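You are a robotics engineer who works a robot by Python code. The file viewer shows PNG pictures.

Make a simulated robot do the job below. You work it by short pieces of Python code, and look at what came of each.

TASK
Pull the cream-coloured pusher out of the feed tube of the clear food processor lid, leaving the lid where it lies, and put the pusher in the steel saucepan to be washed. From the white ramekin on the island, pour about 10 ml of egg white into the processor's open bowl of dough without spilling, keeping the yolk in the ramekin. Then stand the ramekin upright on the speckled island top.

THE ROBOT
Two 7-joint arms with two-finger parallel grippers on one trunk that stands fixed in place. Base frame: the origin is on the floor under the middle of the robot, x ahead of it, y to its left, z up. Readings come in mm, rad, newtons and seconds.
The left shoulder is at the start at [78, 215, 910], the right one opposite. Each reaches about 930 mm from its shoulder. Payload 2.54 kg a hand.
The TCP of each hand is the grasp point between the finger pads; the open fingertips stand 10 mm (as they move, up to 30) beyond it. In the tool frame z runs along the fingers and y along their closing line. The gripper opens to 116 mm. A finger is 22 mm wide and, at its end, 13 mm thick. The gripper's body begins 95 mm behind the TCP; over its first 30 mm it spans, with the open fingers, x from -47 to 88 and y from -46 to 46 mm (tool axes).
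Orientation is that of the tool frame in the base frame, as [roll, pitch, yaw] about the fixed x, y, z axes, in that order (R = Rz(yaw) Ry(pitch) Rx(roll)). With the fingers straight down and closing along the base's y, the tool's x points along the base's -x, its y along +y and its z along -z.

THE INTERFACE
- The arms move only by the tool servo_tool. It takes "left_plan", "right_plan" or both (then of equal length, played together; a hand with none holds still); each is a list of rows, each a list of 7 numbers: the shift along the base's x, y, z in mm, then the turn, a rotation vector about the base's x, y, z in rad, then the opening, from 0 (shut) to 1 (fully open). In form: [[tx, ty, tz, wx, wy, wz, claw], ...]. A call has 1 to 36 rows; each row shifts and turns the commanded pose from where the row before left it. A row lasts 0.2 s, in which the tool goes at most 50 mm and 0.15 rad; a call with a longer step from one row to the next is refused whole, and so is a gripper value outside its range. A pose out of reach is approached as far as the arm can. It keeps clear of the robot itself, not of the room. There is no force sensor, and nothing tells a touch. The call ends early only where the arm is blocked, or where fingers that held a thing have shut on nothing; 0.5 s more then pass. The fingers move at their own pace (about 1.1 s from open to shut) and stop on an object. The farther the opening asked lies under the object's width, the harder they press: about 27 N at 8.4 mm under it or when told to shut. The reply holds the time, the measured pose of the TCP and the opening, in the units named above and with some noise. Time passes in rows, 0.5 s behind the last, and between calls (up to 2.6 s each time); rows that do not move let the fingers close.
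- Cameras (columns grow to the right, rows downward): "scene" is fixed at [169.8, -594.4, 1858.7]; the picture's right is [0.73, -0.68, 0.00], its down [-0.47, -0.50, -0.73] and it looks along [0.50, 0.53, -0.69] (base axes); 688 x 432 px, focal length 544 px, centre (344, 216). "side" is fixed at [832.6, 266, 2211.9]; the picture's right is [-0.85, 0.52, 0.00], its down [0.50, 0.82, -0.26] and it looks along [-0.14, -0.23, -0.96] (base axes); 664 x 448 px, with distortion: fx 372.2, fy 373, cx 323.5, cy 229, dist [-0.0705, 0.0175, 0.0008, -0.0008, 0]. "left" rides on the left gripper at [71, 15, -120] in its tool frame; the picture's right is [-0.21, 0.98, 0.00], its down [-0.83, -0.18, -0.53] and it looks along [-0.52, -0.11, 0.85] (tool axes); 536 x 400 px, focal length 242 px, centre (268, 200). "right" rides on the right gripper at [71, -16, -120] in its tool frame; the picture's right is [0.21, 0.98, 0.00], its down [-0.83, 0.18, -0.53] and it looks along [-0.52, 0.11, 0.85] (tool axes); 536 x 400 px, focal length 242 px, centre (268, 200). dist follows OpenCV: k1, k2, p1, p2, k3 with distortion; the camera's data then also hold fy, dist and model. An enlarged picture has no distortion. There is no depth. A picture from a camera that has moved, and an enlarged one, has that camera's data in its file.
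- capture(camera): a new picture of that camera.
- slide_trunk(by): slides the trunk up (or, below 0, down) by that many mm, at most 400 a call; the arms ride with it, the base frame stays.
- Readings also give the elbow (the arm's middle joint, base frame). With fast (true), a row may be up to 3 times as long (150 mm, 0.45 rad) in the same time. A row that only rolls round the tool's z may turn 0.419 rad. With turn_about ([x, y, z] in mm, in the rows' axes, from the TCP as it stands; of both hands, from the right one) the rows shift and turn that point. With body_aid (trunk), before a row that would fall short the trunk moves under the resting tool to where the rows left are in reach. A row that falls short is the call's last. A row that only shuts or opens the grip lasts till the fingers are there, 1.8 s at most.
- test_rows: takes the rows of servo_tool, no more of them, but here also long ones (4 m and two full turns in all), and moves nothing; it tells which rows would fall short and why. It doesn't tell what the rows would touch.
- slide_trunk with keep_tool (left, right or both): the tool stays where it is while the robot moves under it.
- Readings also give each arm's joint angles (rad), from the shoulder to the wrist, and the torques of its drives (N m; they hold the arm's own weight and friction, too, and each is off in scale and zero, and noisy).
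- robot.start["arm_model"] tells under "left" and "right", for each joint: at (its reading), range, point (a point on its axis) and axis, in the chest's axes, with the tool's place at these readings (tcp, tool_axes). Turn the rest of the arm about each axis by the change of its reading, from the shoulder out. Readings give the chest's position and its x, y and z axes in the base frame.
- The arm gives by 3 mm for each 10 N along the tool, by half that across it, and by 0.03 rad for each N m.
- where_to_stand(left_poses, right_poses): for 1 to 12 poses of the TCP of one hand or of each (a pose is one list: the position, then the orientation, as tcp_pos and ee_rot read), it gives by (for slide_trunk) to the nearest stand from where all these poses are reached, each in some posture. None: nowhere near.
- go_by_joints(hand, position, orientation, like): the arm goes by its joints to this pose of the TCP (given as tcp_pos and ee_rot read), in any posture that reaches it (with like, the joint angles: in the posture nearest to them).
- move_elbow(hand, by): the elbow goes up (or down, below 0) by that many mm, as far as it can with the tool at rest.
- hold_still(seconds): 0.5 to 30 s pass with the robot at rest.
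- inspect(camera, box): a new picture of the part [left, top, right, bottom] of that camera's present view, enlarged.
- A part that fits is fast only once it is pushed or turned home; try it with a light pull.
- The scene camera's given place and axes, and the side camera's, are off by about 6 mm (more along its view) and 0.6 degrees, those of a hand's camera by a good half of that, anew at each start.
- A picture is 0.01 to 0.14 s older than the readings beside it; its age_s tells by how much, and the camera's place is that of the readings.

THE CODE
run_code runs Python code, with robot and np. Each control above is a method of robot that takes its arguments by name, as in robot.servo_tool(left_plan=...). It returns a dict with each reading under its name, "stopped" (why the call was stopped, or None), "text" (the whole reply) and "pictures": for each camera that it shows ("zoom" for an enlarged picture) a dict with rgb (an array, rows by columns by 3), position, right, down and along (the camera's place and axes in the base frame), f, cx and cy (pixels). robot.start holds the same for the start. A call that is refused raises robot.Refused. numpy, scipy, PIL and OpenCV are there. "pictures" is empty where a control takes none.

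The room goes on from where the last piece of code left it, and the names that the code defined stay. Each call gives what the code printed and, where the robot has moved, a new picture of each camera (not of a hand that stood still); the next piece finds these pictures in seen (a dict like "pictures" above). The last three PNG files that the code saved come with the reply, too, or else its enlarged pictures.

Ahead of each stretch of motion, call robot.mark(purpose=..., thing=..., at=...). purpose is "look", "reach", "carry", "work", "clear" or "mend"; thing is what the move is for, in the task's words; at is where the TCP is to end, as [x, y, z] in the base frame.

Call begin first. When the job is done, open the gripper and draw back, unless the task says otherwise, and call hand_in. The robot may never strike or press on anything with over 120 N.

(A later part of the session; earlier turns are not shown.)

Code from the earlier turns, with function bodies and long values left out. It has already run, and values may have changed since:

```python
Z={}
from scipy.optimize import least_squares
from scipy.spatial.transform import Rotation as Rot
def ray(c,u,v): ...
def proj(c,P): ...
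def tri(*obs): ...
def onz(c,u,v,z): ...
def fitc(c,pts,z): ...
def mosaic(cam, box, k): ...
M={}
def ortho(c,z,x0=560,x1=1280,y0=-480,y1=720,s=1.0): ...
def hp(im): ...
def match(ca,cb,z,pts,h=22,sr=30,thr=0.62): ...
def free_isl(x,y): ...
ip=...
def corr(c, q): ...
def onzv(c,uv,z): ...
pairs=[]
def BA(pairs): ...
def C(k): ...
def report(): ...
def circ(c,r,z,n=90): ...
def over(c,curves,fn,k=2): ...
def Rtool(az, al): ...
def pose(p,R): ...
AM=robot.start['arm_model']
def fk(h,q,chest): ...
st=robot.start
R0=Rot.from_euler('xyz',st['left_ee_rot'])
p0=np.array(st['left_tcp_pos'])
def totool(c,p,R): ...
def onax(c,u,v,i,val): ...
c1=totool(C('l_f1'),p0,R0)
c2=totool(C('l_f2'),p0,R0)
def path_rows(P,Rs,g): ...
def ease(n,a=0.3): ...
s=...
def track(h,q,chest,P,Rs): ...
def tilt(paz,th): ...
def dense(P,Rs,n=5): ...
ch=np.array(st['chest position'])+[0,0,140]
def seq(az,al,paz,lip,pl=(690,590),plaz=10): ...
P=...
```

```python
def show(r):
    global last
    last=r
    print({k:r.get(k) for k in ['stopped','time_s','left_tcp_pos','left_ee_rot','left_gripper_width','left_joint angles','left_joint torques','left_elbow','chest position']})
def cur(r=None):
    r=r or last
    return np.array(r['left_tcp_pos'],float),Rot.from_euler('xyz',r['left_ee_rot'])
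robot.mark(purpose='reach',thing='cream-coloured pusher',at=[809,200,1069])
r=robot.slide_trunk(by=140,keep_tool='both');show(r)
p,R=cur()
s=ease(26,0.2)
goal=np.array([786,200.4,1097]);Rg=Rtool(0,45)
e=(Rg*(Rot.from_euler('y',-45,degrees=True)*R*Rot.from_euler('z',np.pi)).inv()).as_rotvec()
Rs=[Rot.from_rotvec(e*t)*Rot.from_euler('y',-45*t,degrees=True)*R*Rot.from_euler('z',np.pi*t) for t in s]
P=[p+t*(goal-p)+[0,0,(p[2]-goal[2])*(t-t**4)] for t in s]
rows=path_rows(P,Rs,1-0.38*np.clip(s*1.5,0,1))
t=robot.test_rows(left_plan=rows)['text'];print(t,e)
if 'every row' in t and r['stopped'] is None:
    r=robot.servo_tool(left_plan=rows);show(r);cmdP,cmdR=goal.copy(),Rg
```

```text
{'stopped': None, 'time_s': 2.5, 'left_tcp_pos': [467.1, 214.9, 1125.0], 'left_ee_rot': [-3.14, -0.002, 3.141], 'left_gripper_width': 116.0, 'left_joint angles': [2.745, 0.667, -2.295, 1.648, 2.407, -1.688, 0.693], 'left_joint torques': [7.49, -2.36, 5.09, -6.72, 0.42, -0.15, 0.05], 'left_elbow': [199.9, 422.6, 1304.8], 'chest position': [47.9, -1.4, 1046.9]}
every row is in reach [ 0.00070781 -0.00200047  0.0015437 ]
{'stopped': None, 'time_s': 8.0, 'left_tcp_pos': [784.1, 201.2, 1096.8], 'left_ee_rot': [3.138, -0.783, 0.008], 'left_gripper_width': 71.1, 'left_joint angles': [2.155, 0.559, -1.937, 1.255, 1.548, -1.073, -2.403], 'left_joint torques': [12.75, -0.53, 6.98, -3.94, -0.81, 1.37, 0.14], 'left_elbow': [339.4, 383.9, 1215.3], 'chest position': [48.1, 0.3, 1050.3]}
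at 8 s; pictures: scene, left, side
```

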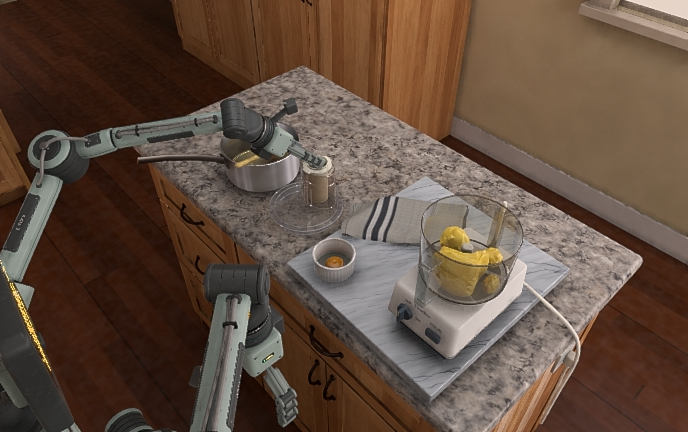

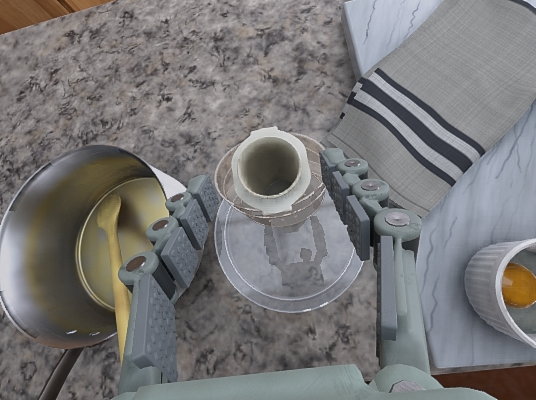

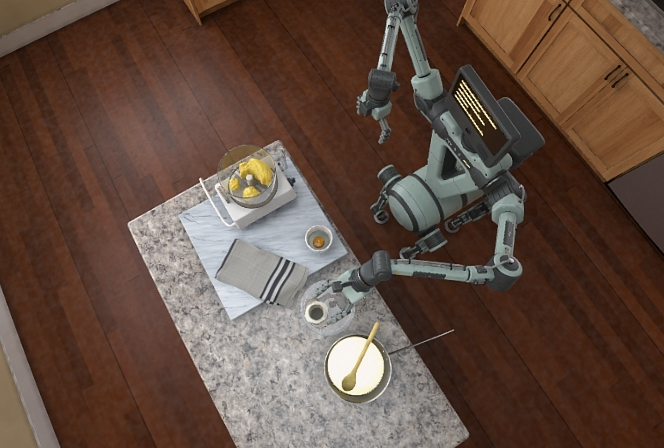

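```python
p1,R1=cur()
M['left1']=mosaic('left',[0,0,536,400],2)
mm=match(M['side'],M['left1'],920,ip)
v=[w for q,w in mm.items() if 0.9<w[4]<0.997 and q[1]<600];print(len(v))
pairs.append(('side',M['side'],'left',M['left1'],0,np.array([w[0] for w in v]),np.array([w[1] for w in v])))
Q,ZZ=BA(pairs);report()
r=robot.inspect(camera='left',box=[170,110,370,260]);Z['l_1']=r['pictures']['zoom'];print(r['text'],Z['l_1']['position'],M['left1']['position'],seen['left']['position'])
Z['s_1']=robot.inspect(camera='scene',box=[270,130,350,202])['pictures']['zoom']
Z['d_1']=robot.inspect(camera='side',box=[290,265,370,340])['pictures']['zoom']
for k,fn in (('l_1','a.png'),('s_1','b.png'),('d_1','c.png')): over(C(k),[],fn)
```

```text
94
[[ 0.2  0.7  2.6 -5.9 -4.9 -5. ]
 [-0.9 -3.  -2.8  4.7  0.4  4.5]
 [ 0.5 -1.4 -3.  -0.   0.5  3.5]
 [-0.8 -3.2  0.7  4.1  0.2  1.6]] [919.62465127 949.67437154] [2.32085141 2.30380258] 0.13130085112719075
pusher top (array([ 819.6,  199.8, 1054.2]), [0.2, 0.1, 0.1])
ram rim (array([685.1,  -7.3, 999. ]), [0.0, 0.5, 0.5])
yolk (array([688.8,  -4.5, 970.6]), [0.2, 0.2])
bowl rim (array([ 786.4, -256.2, 1188.2]), [0.3, 0.3])
spindle (array([ 784.7, -255.8, 1144.7]), [0.4, 0.4])
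pan rim (array([ 798.9,  409.7, 1012. ]), [0.5, 0.5])
board corner (array([621.3,  77.8, 948.2]), [0.3, 0.3])
spoon tip (array([ 675.8,  326. , 1048.4]), [1.3, 1.3])
spoon end (array([872.9, 454.6, 917.6]), [8.4, 8.4])
lid (array([777.6, 200. , 939.6]), [2.8, 0.9, 2.7])
rod (array([ 883.1, -256.3, 1190.9]), [0.0, 0.0])
2.67 times; it has an f, cx and cy of its own [ 749.4  184.8 1230.9] [ 749.4  184.8 1230.9] [ 749.4  184.8 1230.9]
at 8 s; pictures: a.png, b.png, c.png
```

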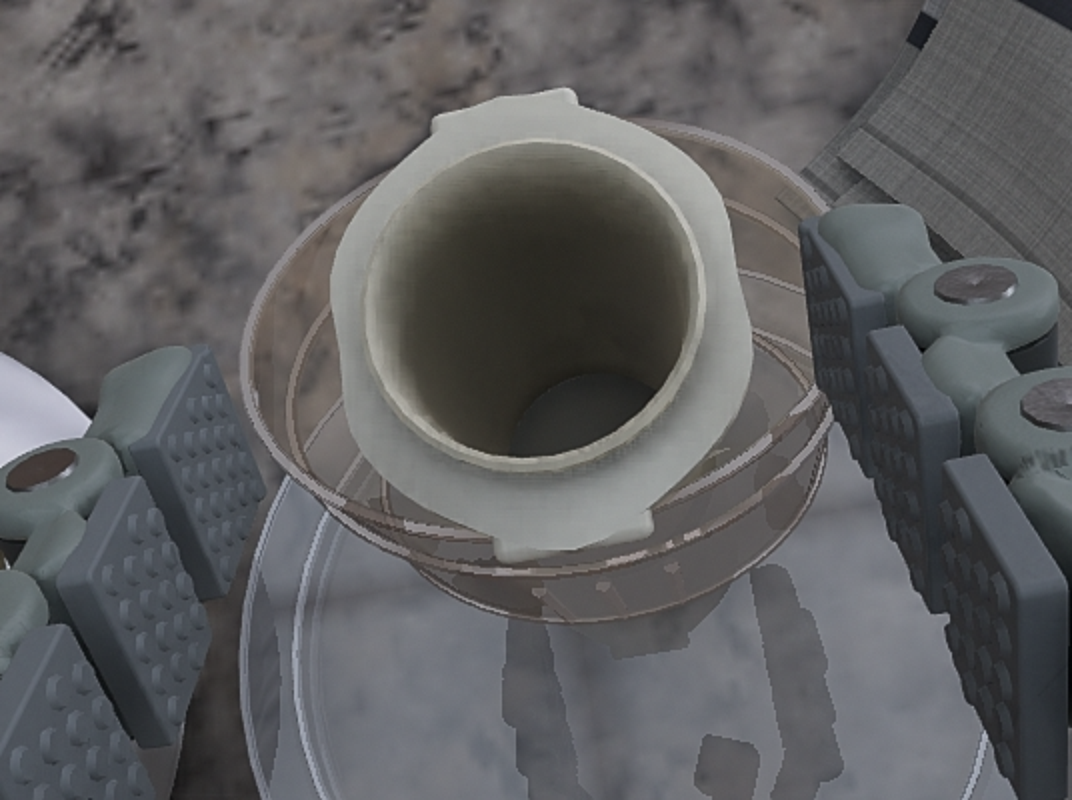

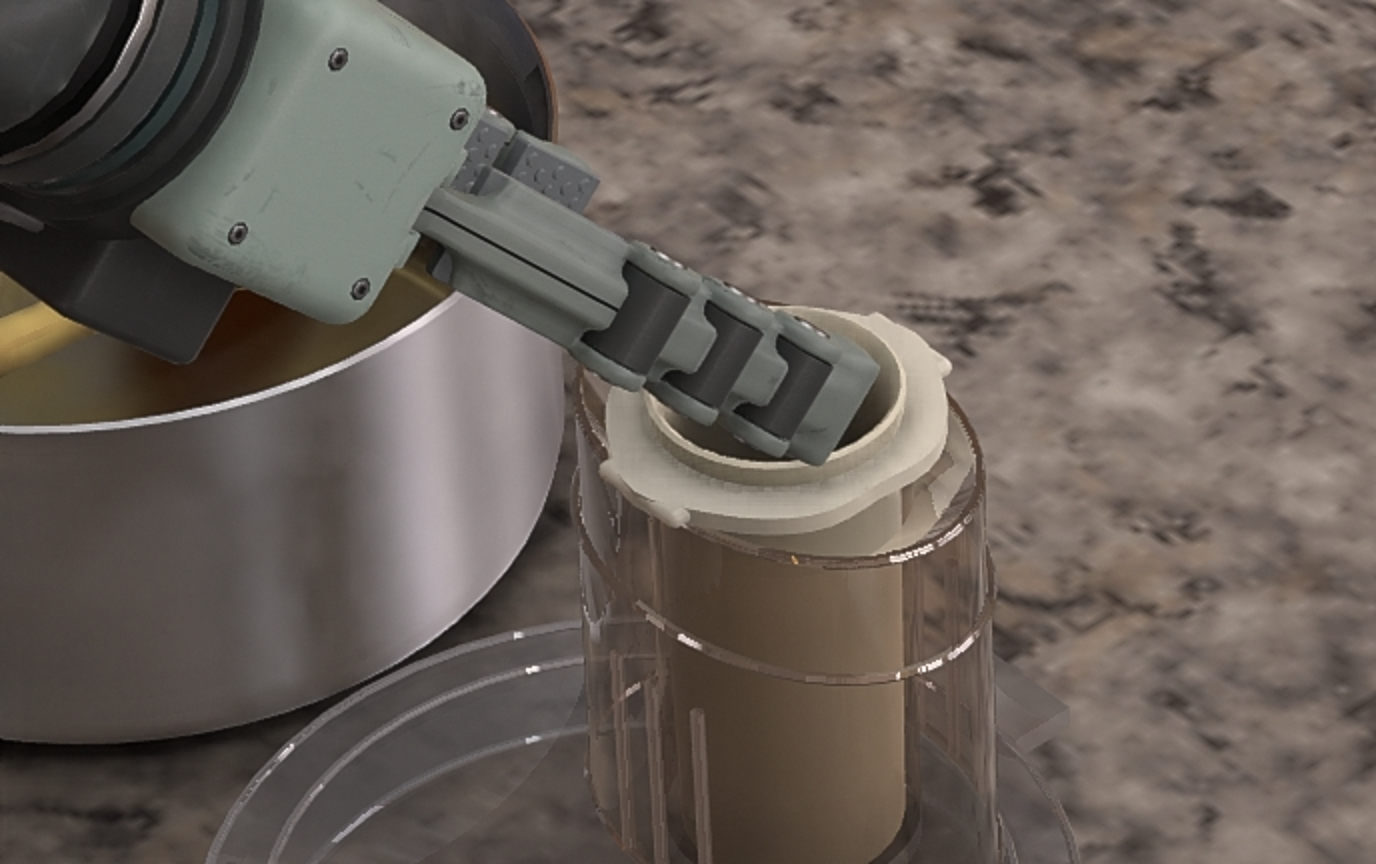

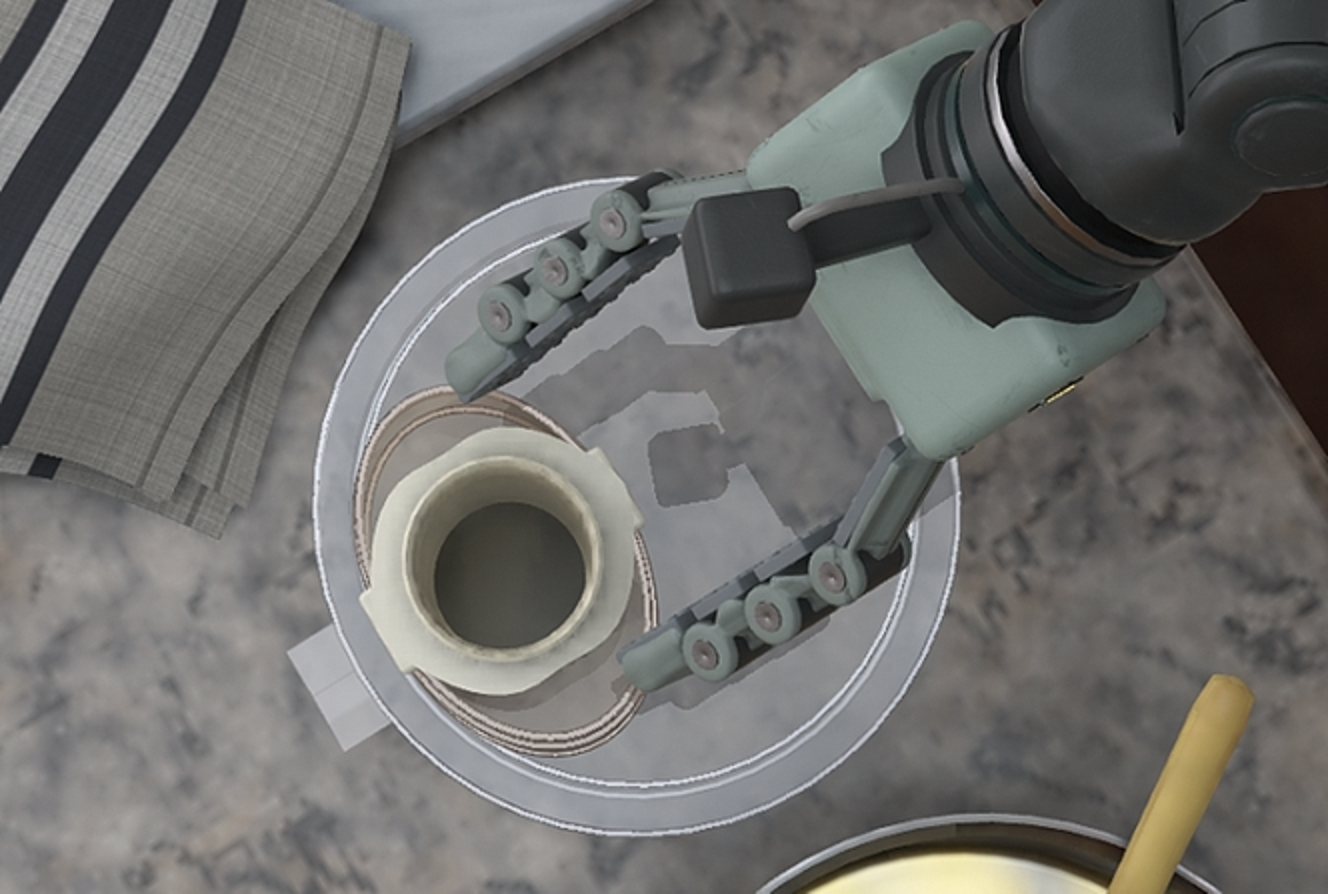

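```python
L,S_,D=C('l_1'),C('s_1'),C('d_1')
def t2(*o): return tri(*[(c,u/2,v/2) for c,u,v in o])
def T(P): return R1.inv().apply(P-p1).round(1)
for n,o in dict(kR=[(L,975,285),(D,499,316),(S_,812,327)],kL=[(L,41,470),(D,705,654)],tipR=[(L,801,222),(D,470,402)],tipL=[(L,207,346),(D,619,655)]).items():
    P,e=t2(*o);print(n,P,e,T(P))
for n,o in dict(nl=[(L,501,555),(S_,606,470),(D,638,526)],nr=[(L,648,530),(S_,682,517),(D,598,452)],fr=[(L,570,92),(S_,946,367),(D,364,597)],fl=[(L,437,120),(S_,877,317),(D,404,670)]).items():
    print(n,t2(*o))
ct=totool(L,p1,R1)
for uv,y in [((207,346),-36),((265,495),-36),((160,450),-36),((222,598),-36),((801,222),36),((817,388),36),((850,300),36)]: 
    a=onax(ct,uv[0]/2,uv[1]/2,1,y);print(a,(R1.apply(a)+p1).round(1))
print('ring',fitc(L,np.array([(365,305),(706,305),(540,139),(530,472)])/2,1054))
for uv in [(341,360),(331,290),(350,440),(738,275),(725,205),(752,355)]: print('fl',onz(L,uv[0]/2,uv[1]/2,1049.5).round(1))
print('low corner',onax(S_,410,232.5,1,201-36-11))
def ell(c,a,b,z,n=120):
    t=np.linspace(0,2*np.pi,n);return np.c_[c[0]+a*np.cos(t),c[1]+b*np.sin(t),np.full(n,z)]
cv=[ell([819.6,199.8],34,51,1043),circ([819.6,199.8],25.6,1054)]
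over(L,cv,'a.png');over(S_,cv,'b.png');over(C('l_p'),cv,'c.png')
```

```text
kR [ 789.6  152.  1111.7] [0.1, 0.2, 0.2] [14.1 49.3 -6.8]
kL [ 789.3  248.1 1111.1] [0.1, 0.1] [ 14.  -46.8  -6.4]
tipR [ 806.4  164.5 1094.2] [0.2, 0.2] [13.8 36.8 17.5]
tipL [ 807.1  236.5 1090.7] [0.3, 0.3] [ 12.2 -35.2  20.6]
nl (array([ 784. ,  210.7, 1045.9]), [0.6, 0.1, 0.6])
nr (array([ 783.7,  188.5, 1047.3]), [0.7, 1.0, 0.5])
fr (array([ 854.5,  188.7, 1047.1]), [0.2, 0.2, 0.1])
fl (array([ 854.9,  210.2, 1047.2]), [0.2, 0.1, 0.3])
[ 11.2 -36.   23.4] [ 808.3  237.3 1088. ]
[-11.3 -36.   23.2] [ 792.3  237.2 1072.3]
[ 11.1 -36.   -1.6] [ 790.6  237.3 1105.7]
[ -9.  -36.   -2.2] [ 776.   237.1 1091.9]
[16.8 36.  10.2] [ 803.4  165.3 1101.5]
[-5.1 36.  12.6] [ 789.6  165.2 1084.4]
[ 19.2  36.  -14.9] [ 787.4  165.3 1121. ]
ring (array([818.8, 199.3,  25.8]), np.float64(0.2))
fl [ 817.2  230.4 1049.5]
fl [ 828.8  230.6 1049.5]
fl [ 804.3  230.5 1049.5]
fl [ 818.2  168.7 1049.5]
fl [ 829.5  168.5 1049.5]
fl [ 805.6  169.  1049.5]
low corner [ 791.7  154.  1076.5]
at 8 s; pictures: a.png, b.png, c.png
```

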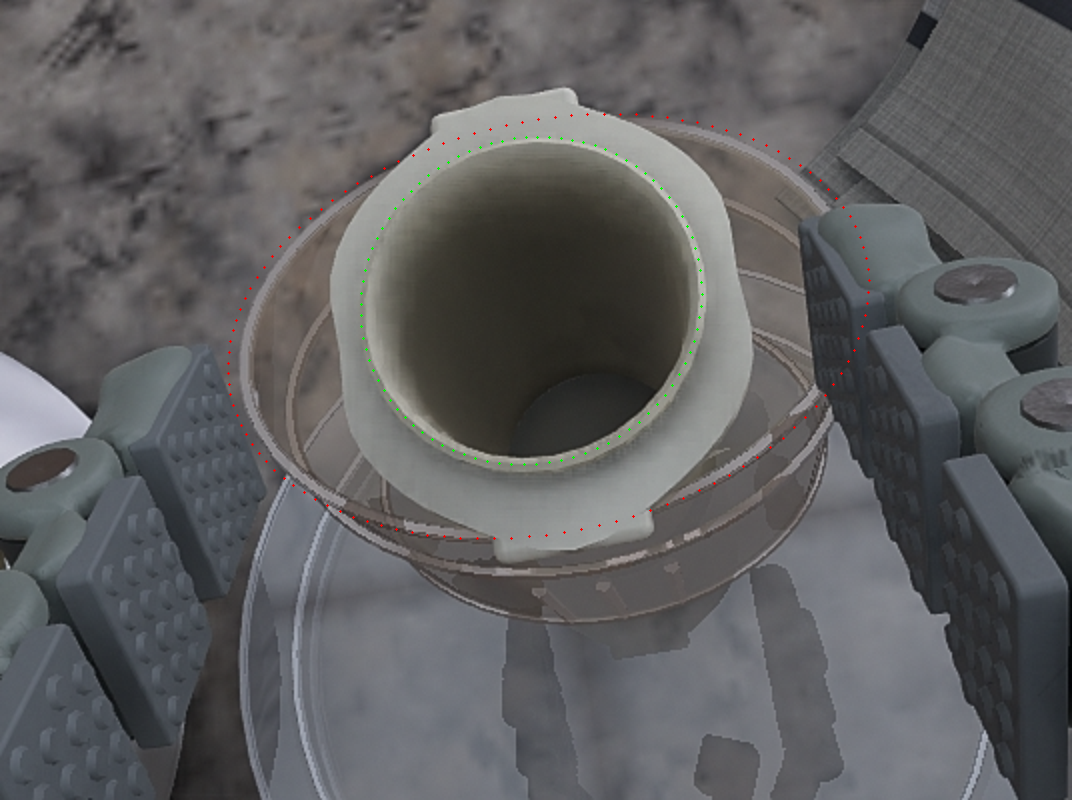

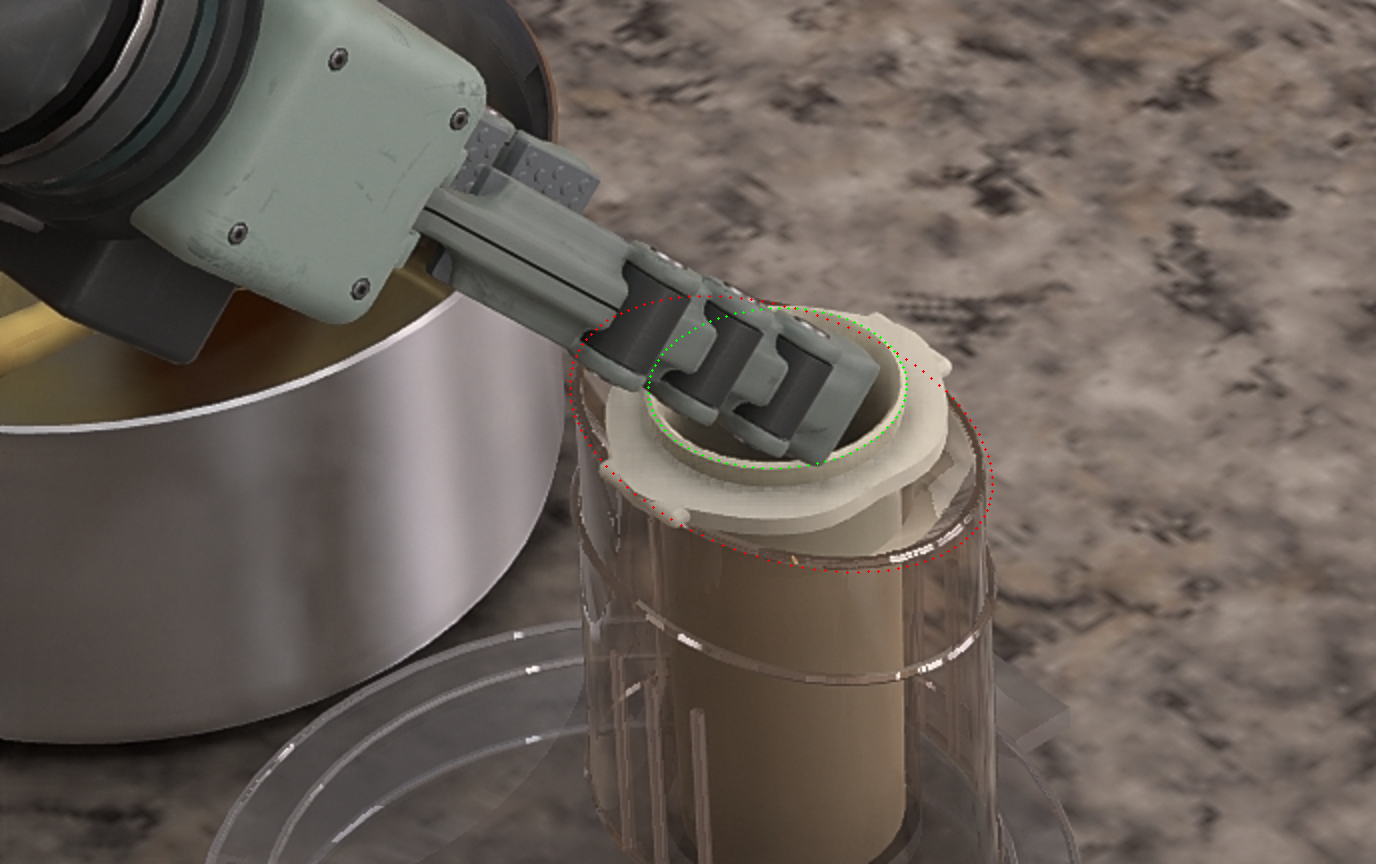

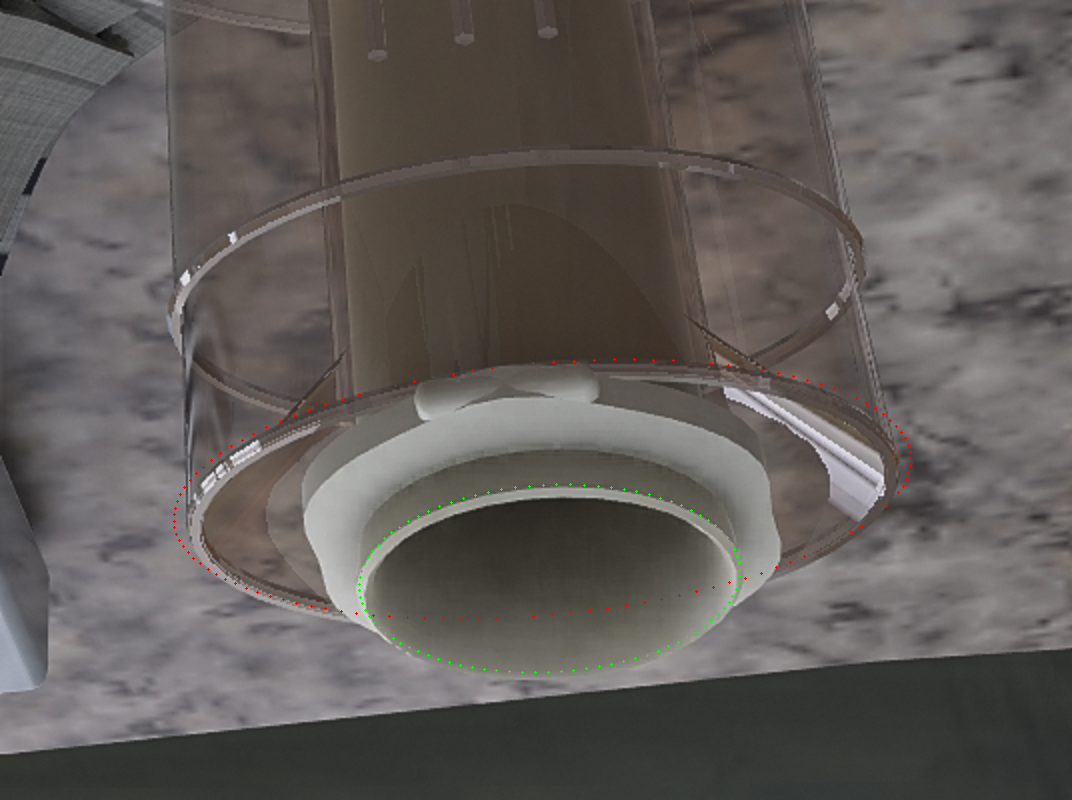

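```python
def go(P,Rs,g,extra=(),test=True):
    global cmdP,cmdR
    rows=path_rows(P,Rs,g)+[list(e) for e in extra]
    if test:
        t=robot.test_rows(left_plan=rows)['text']
        if 'every row' not in t: print('NOT RUN',t);return None
    r=robot.servo_tool(left_plan=rows);show(r);cmdP,cmdR=np.array(P[-1]),Rs[-1]
    print('cmd',cmdP.round(1));return r
def line(goal,Rg=None,n=6,a=0.4):
    s=ease(n,a);Rg=cmdR if Rg is None else Rg;w=(Rg*cmdR.inv()).as_rotvec()
    return [cmdP+t*(np.array(goal)-cmdP) for t in s],[Rot.from_rotvec(w*t)*cmdR for t in s]
goal=cmdP+[26.4,-0.45,-33.4]
robot.mark(purpose='reach',thing='cream-coloured pusher',at=[float(v) for v in goal])
go(*line(goal,n=6),67.5/116,extra=[[0,0,0,0,0,0,50/116]])
Z['l_2']=robot.inspect(camera='left',box=[170,110,370,280])['pictures']['zoom']
Z['s_2']=robot.inspect(camera='scene',box=[255,135,375,245])['pictures']['zoom']
Z['d_2']=robot.inspect(camera='side',box=[285,270,375,345])['pictures']['zoom']
```

```text
{'stopped': None, 'time_s': 10.5, 'left_tcp_pos': [811.5, 199.2, 1063.1], 'left_ee_rot': [3.14, -0.783, 0.008], 'left_gripper_width': 59.9, 'left_joint angles': [2.075, 0.522, -1.936, 1.182, 1.52, -1.018, -2.417], 'left_joint torques': [13.6, -0.45, 6.83, -3.58, -0.56, 1.29, 0.05], 'left_elbow': [354.7, 373.5, 1191.4], 'chest position': [48.0, 0.2, 1050.3]}
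cmd [ 812.4  200.  1063.6]
at 11 s; pictures: scene, left, side, 093_zoom.png, 094_zoom.png, 095_zoom.png
```

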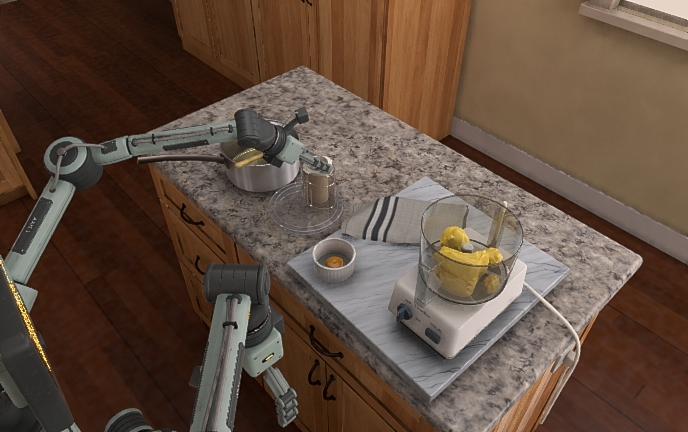

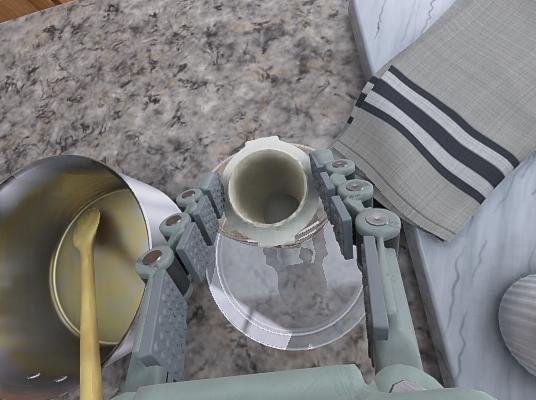

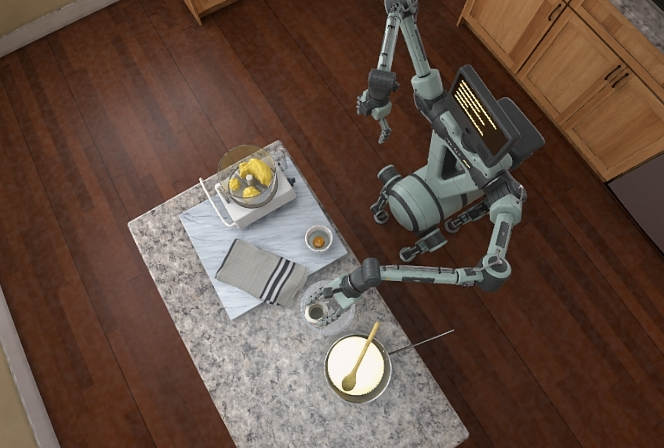

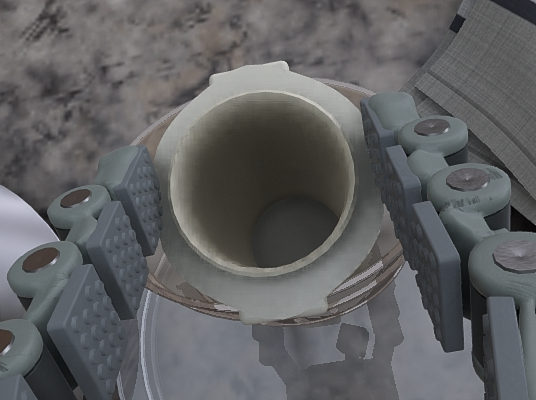

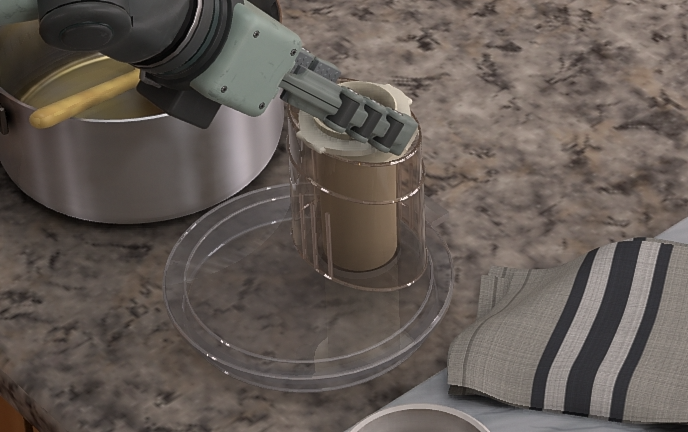

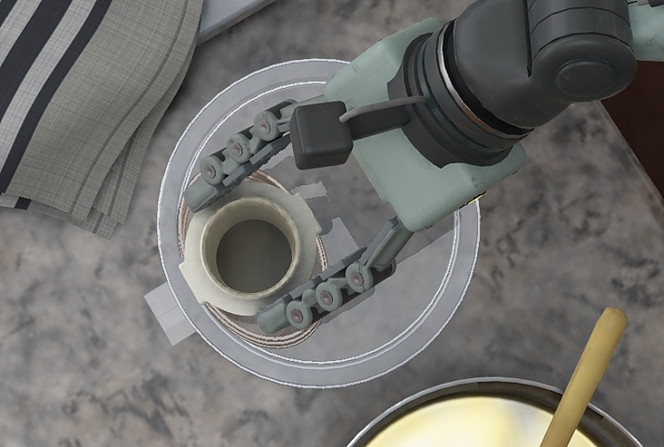

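```python
G=50/116
pgrip=cmdP.copy()
robot.mark(purpose='work',thing='cream-coloured pusher',at=[float(v) for v in cmdP+[0,0,115]])
go(*line(cmdP+[0,0,10],n=3),G)
Z['l_3']=robot.inspect(camera='left',box=[170,110,370,280])['pictures']['zoom']
Z['s_3']=robot.inspect(camera='scene',box=[255,135,375,245])['pictures']['zoom']
```

```text
{'stopped': None, 'time_s': 11.5, 'left_tcp_pos': [811.5, 199.6, 1074.4], 'left_ee_rot': [3.138, -0.783, 0.008], 'left_gripper_width': 59.9, 'left_joint angles': [2.084, 0.515, -1.923, 1.161, 1.532, -1.035, -2.436], 'left_joint torques': [13.9, -0.56, 6.73, -4.43, -0.67, 1.36, 0.07], 'left_elbow': [353.8, 369.5, 1197.7], 'chest position': [48.0, 0.2, 1050.3]}
cmd [ 812.4  200.  1073.6]
at 12 s; pictures: scene, left, side, 099_zoom.png, 100_zoom.png
```

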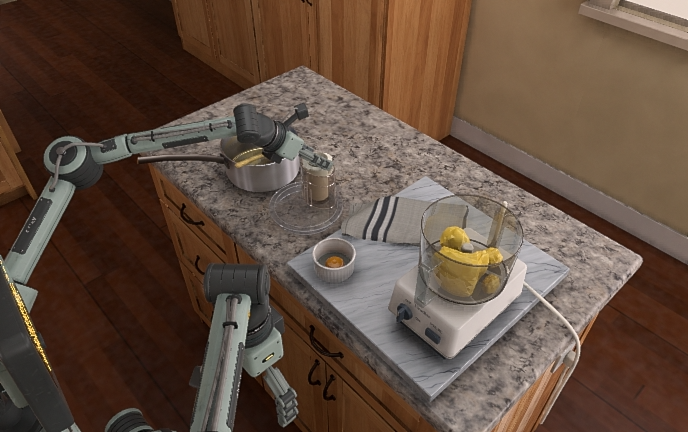

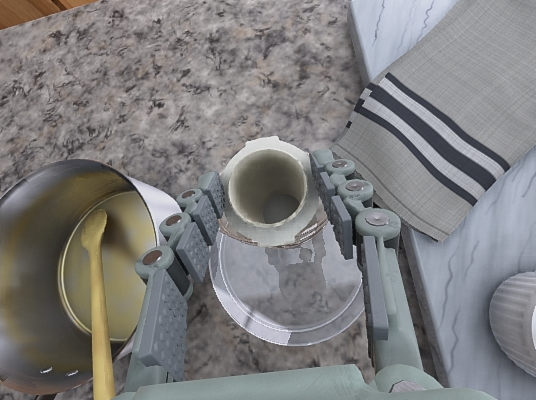

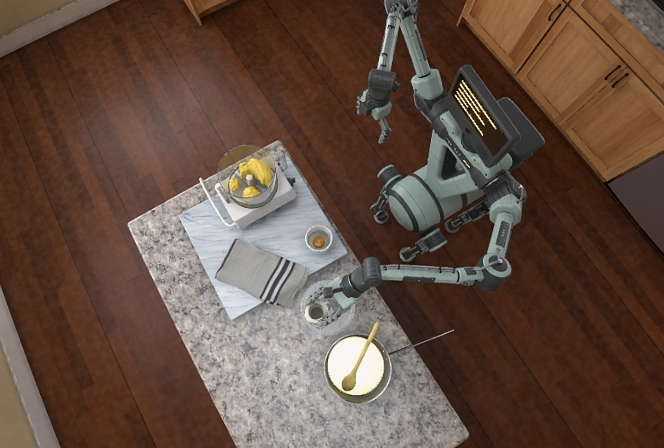

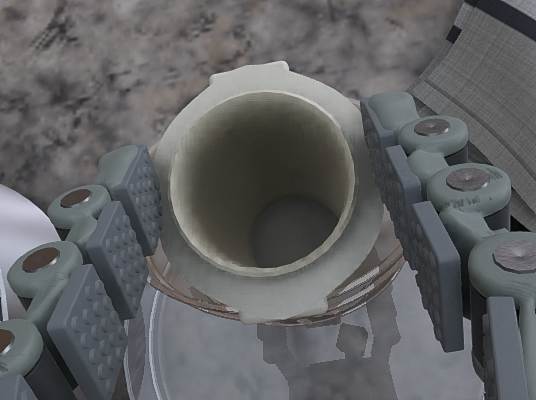

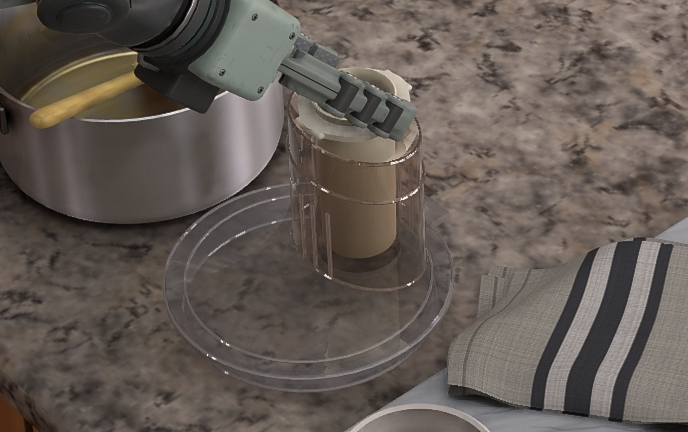

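```python
Z['l_pan']=robot.inspect(camera='left',box=[0,150,200,400])['pictures']['zoom']
pn=[798.3,408.3]
cv=[circ(pn,102.5,1012),circ(pn,92,923),circ([770,452],24,923),np.linspace([676,326,1048],[866,453,926],60)]
over(C('l_pan'),cv,'a.png');over(C('d_pan'),cv,'b.png')
over(C('s_3'),[circ([819.3,199.7],24,954),circ([819.3,199.7],25.6,1064)],'c.png')
```

```text
at 12 s; pictures: a.png, b.png, c.png
```

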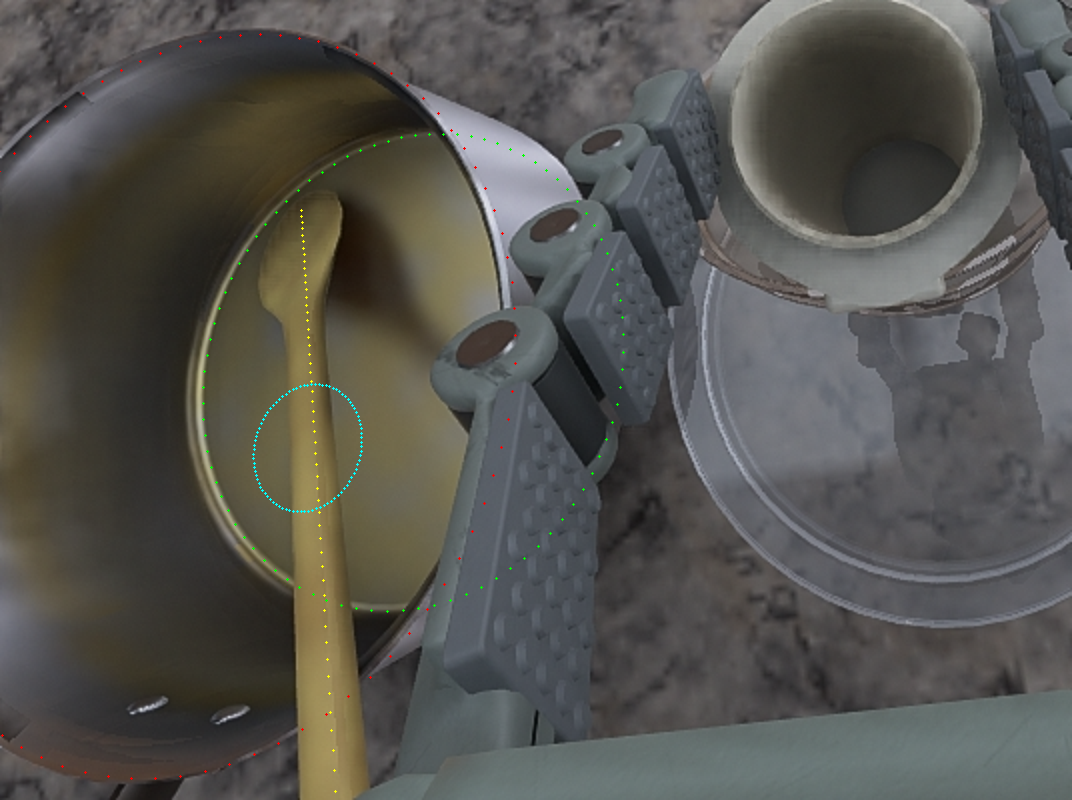

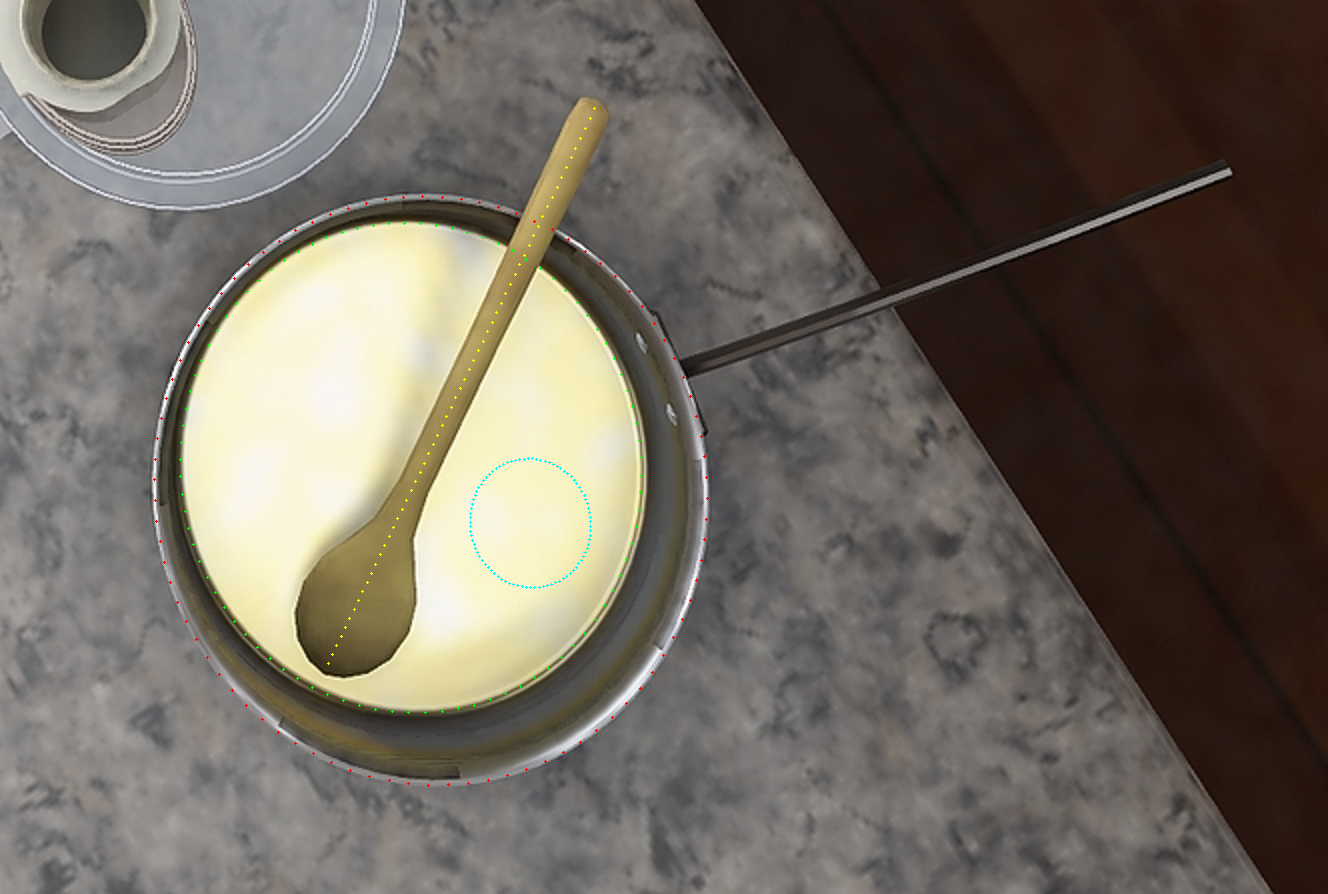

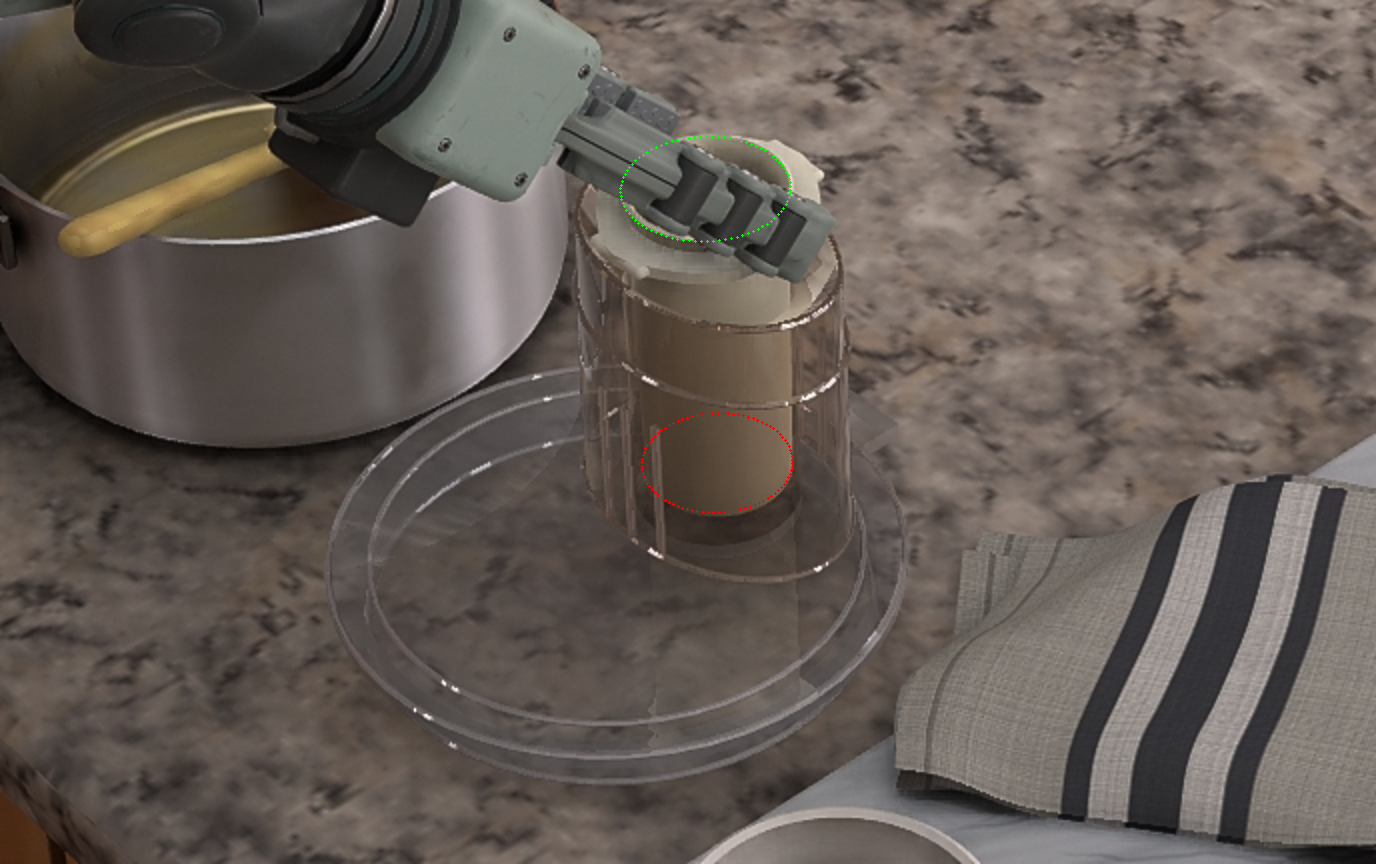

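```python
def flow(W,rad,vmax,acc=350.,wscale=None):
    # W: waypoints (x,y,z, further parameters); rounded corners; returns samples each 0.2 s
    W=np.array(W,float);n=len(W);sc=np.r_[1,1,1,np.full(W.shape[1]-3,4.0) if wscale is None else wscale]
    ln=lambda d:np.linalg.norm(d*sc,axis=-1)
    pts=[W[0]];vs=[vmax[0]];a=W[0]
    for i in range(1,n):
        if i<n-1:
            ri,ro=rad[i-1] if np.ndim(rad[i-1]) else (rad[i-1],)*2
            b=W[i]-(W[i]-W[i-1])*min(1,ri/ln(W[i]-W[i-1]));c=W[i]+(W[i+1]-W[i])*min(1,ro/ln(W[i+1]-W[i]))
        else: b=W[i]
        if ln(b-a)>1e-6:
            for t in np.linspace(0,1,61)[1:]: pts.append(a+t*(b-a));vs.append(vmax[i-1])
        if i<n-1:
            if ln(c-b)>1e-6:
                for t in np.linspace(0,1,61)[1:]: pts.append((1-t)**2*b+2*t*(1-t)*W[i]+t*t*c);vs.append(vmax[i-1]*(1-t)+vmax[i]*t)
            a=c
    pts=np.array(pts);v=np.array(vs,float);ds=ln(np.diff(pts,axis=0));v[0]=v[-1]=0
    for i in range(1,len(v)): v[i]=min(v[i],np.sqrt(v[i-1]**2+2*acc*ds[i-1]))
    for i in range(len(v)-2,-1,-1): v[i]=min(v[i],np.sqrt(v[i+1]**2+2*acc*ds[i]))
    t=np.r_[0,np.cumsum(2*ds/(v[1:]+v[:-1]))];m=int(np.ceil(t[-1]/0.2));tt=np.linspace(0,t[-1],m+1)
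    return np.array([np.interp(tt,t,pts[:,k]) for k in range(W.shape[1])]).T
b0=np.array([819.3,199.7,953.0]);off=cmdR.inv().apply(b0-cmdP)
X=flow([[*b0,0],[819.3,199.7,1075,0],[770,452,1065,18],[770,452,940,18],[770,452,922.5,18]],[(25,60),(90,55),0],[85,200,130,35])
Rs=[Rtool(x[3],45) for x in X];P=[x[:3]-R.apply(off) for x,R in zip(X,Rs)]
print(len(X),X.round(0).tolist())
robot.mark(purpose='carry',thing='cream-coloured pusher',at=[float(v) for v in P[-1]])
go(P,Rs,G)
Z['l_4']=robot.inspect(camera='left',box=[170,110,370,280])['pictures']['zoom']
Z['s_4']=robot.inspect(camera='scene',box=[180,105,320,205])['pictures']['zoom']
Z['d_4']=robot.inspect(camera='side',box=[310,310,460,415])['pictures']['zoom']
```

```text
23 [[819.0, 200.0, 953.0, 0.0], [819.0, 200.0, 960.0, 0.0], [819.0, 200.0, 975.0, 0.0], [819.0, 200.0, 992.0, 0.0], [819.0, 200.0, 1008.0, 0.0], [819.0, 200.0, 1025.0, 0.0], [819.0, 200.0, 1041.0, 0.0], [819.0, 201.0, 1058.0, 0.0], [815.0, 221.0, 1070.0, 2.0], [809.0, 253.0, 1073.0, 4.0], [802.0, 290.0, 1071.0, 6.0], [795.0, 326.0, 1070.0, 9.0], [787.0, 363.0, 1069.0, 12.0], [781.0, 398.0, 1065.0, 14.0], [775.0, 428.0, 1054.0, 16.0], [771.0, 448.0, 1032.0, 18.0], [770.0, 452.0, 1007.0, 18.0], [770.0, 452.0, 982.0, 18.0], [770.0, 452.0, 957.0, 18.0], [770.0, 452.0, 941.0, 18.0], [770.0, 452.0, 934.0, 18.0], [770.0, 452.0, 927.0, 18.0], [770.0, 452.0, 922.0, 18.0]]
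{'stopped': None, 'time_s': 16.2, 'left_tcp_pos': [761.7, 450.3, 1046.1], 'left_ee_rot': [3.14, -0.784, 0.313], 'left_gripper_width': 59.9, 'left_joint angles': [2.152, 0.904, -2.039, 1.265, 1.415, -1.045, -2.426], 'left_joint torques': [9.54, -3.52, 6.26, -2.28, -0.17, 0.92, 0.09], 'left_elbow': [275.1, 479.7, 1167.8], 'chest position': [47.6, -0.0, 1050.1]}
cmd [ 763.4  450.1 1043.1]
at 16 s; pictures: scene, left, side, 105_zoom.png, 106_zoom.png, 107_zoom.png
```

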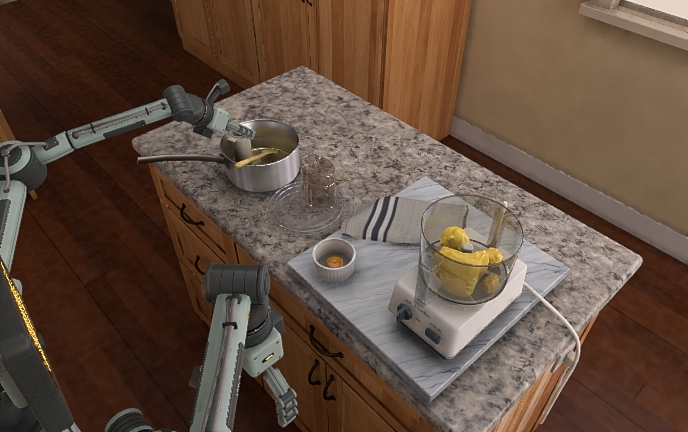

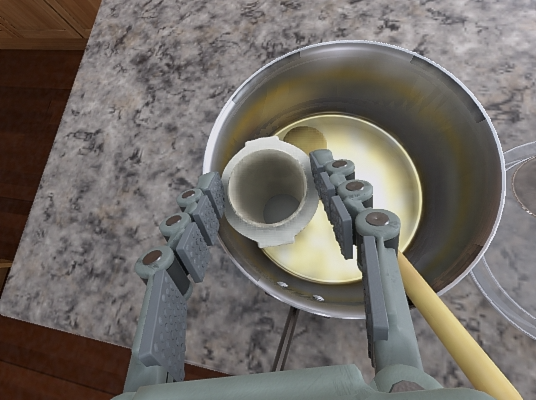

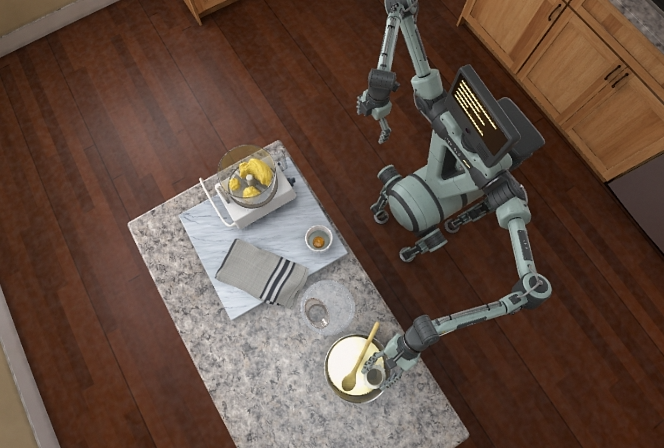

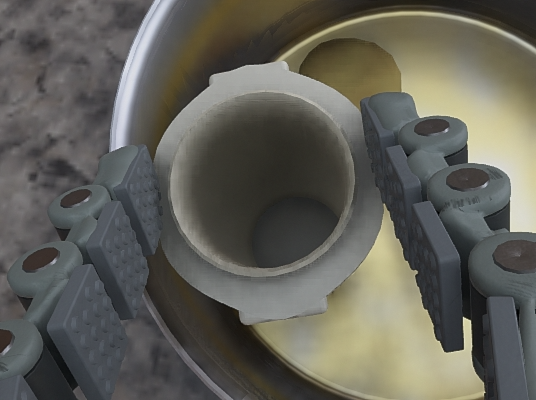

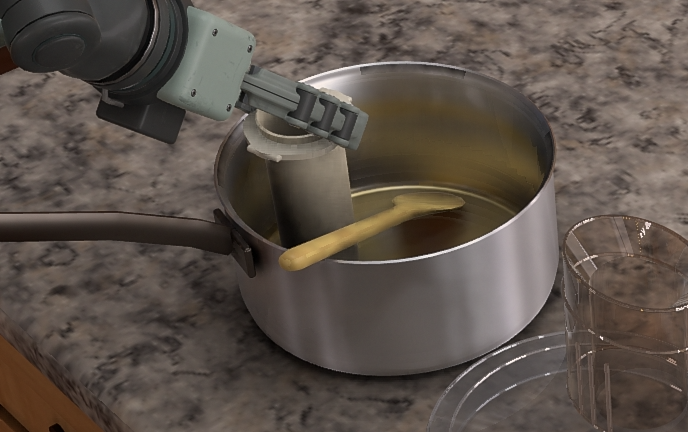

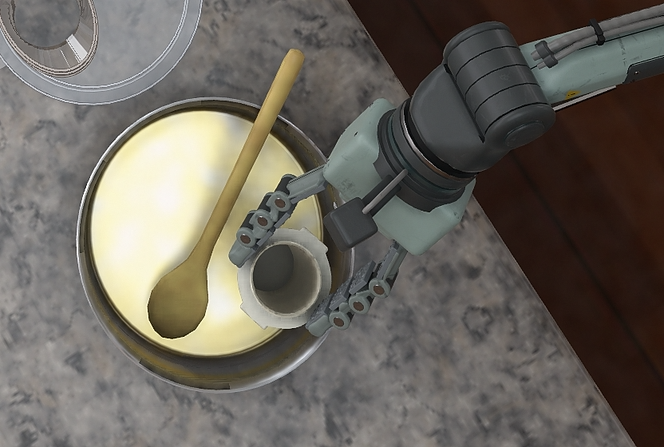

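```python
robot.mark(purpose='clear',thing='cream-coloured pusher',at=[735,440,1115])
show(robot.servo_tool(left_plan=[[0,0,0,0,0,0,80/116]]))
AZ,AL=-15,20
Rgr=Rtool(AZ,AL);rc=np.array([685.3,-7.0,973.0]);pgr=rc-Rgr.apply([0,0,3])
pre=pgr+[-42*np.cos(np.radians(AZ)),-42*np.sin(np.radians(AZ)),58]
X=flow([[*cmdP,18,45],[742,443,1120,18,44],[625,60,1110,-12,24],[*pre,AZ,AL]],[(40,70),(90,70)],[110,220,130])
g=np.minimum(1,80/116+np.arange(len(X))*0.05)
robot.mark(purpose='reach',thing='white ramekin',at=[float(v) for v in pgr])
print(len(X))
go([x[:3] for x in X],[Rtool(*x[3:]) for x in X],g)
pre_={'s':'scene','d':'side','l':'left','r':'right'}
def C(k): return corr(Z[k],Q[pre_[k[0]]])
```

```text
{'stopped': None, 'time_s': 17.1, 'left_tcp_pos': [761.5, 450.1, 1042.8], 'left_ee_rot': [3.14, -0.785, 0.313], 'left_gripper_width': 80.1, 'left_joint angles': [2.149, 0.908, -2.04, 1.269, 1.412, -1.044, -2.423], 'left_joint torques': [11.01, -3.67, 7.64, -3.12, -0.61, 1.29, 0.04], 'left_elbow': [274.2, 480.0, 1168.0], 'chest position': [48.1, 0.3, 1049.9]}
19
{'stopped': None, 'time_s': 21.2, 'left_tcp_pos': [642.3, 4.4, 1032.3], 'left_ee_rot': [3.134, -1.219, -0.251], 'left_gripper_width': 116.1, 'left_joint angles': [2.086, 0.55, -1.937, 2.068, 0.614, -1.073, -1.447], 'left_joint torques': [9.63, 0.64, 7.31, -3.87, -1.68, -0.16, 0.07], 'left_elbow': [349.1, 381.6, 1195.7], 'chest position': [48.6, -0.4, 1050.7]}
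cmd [ 642.     4.6 1032. ]
at 21 s; pictures: scene, left, side
```

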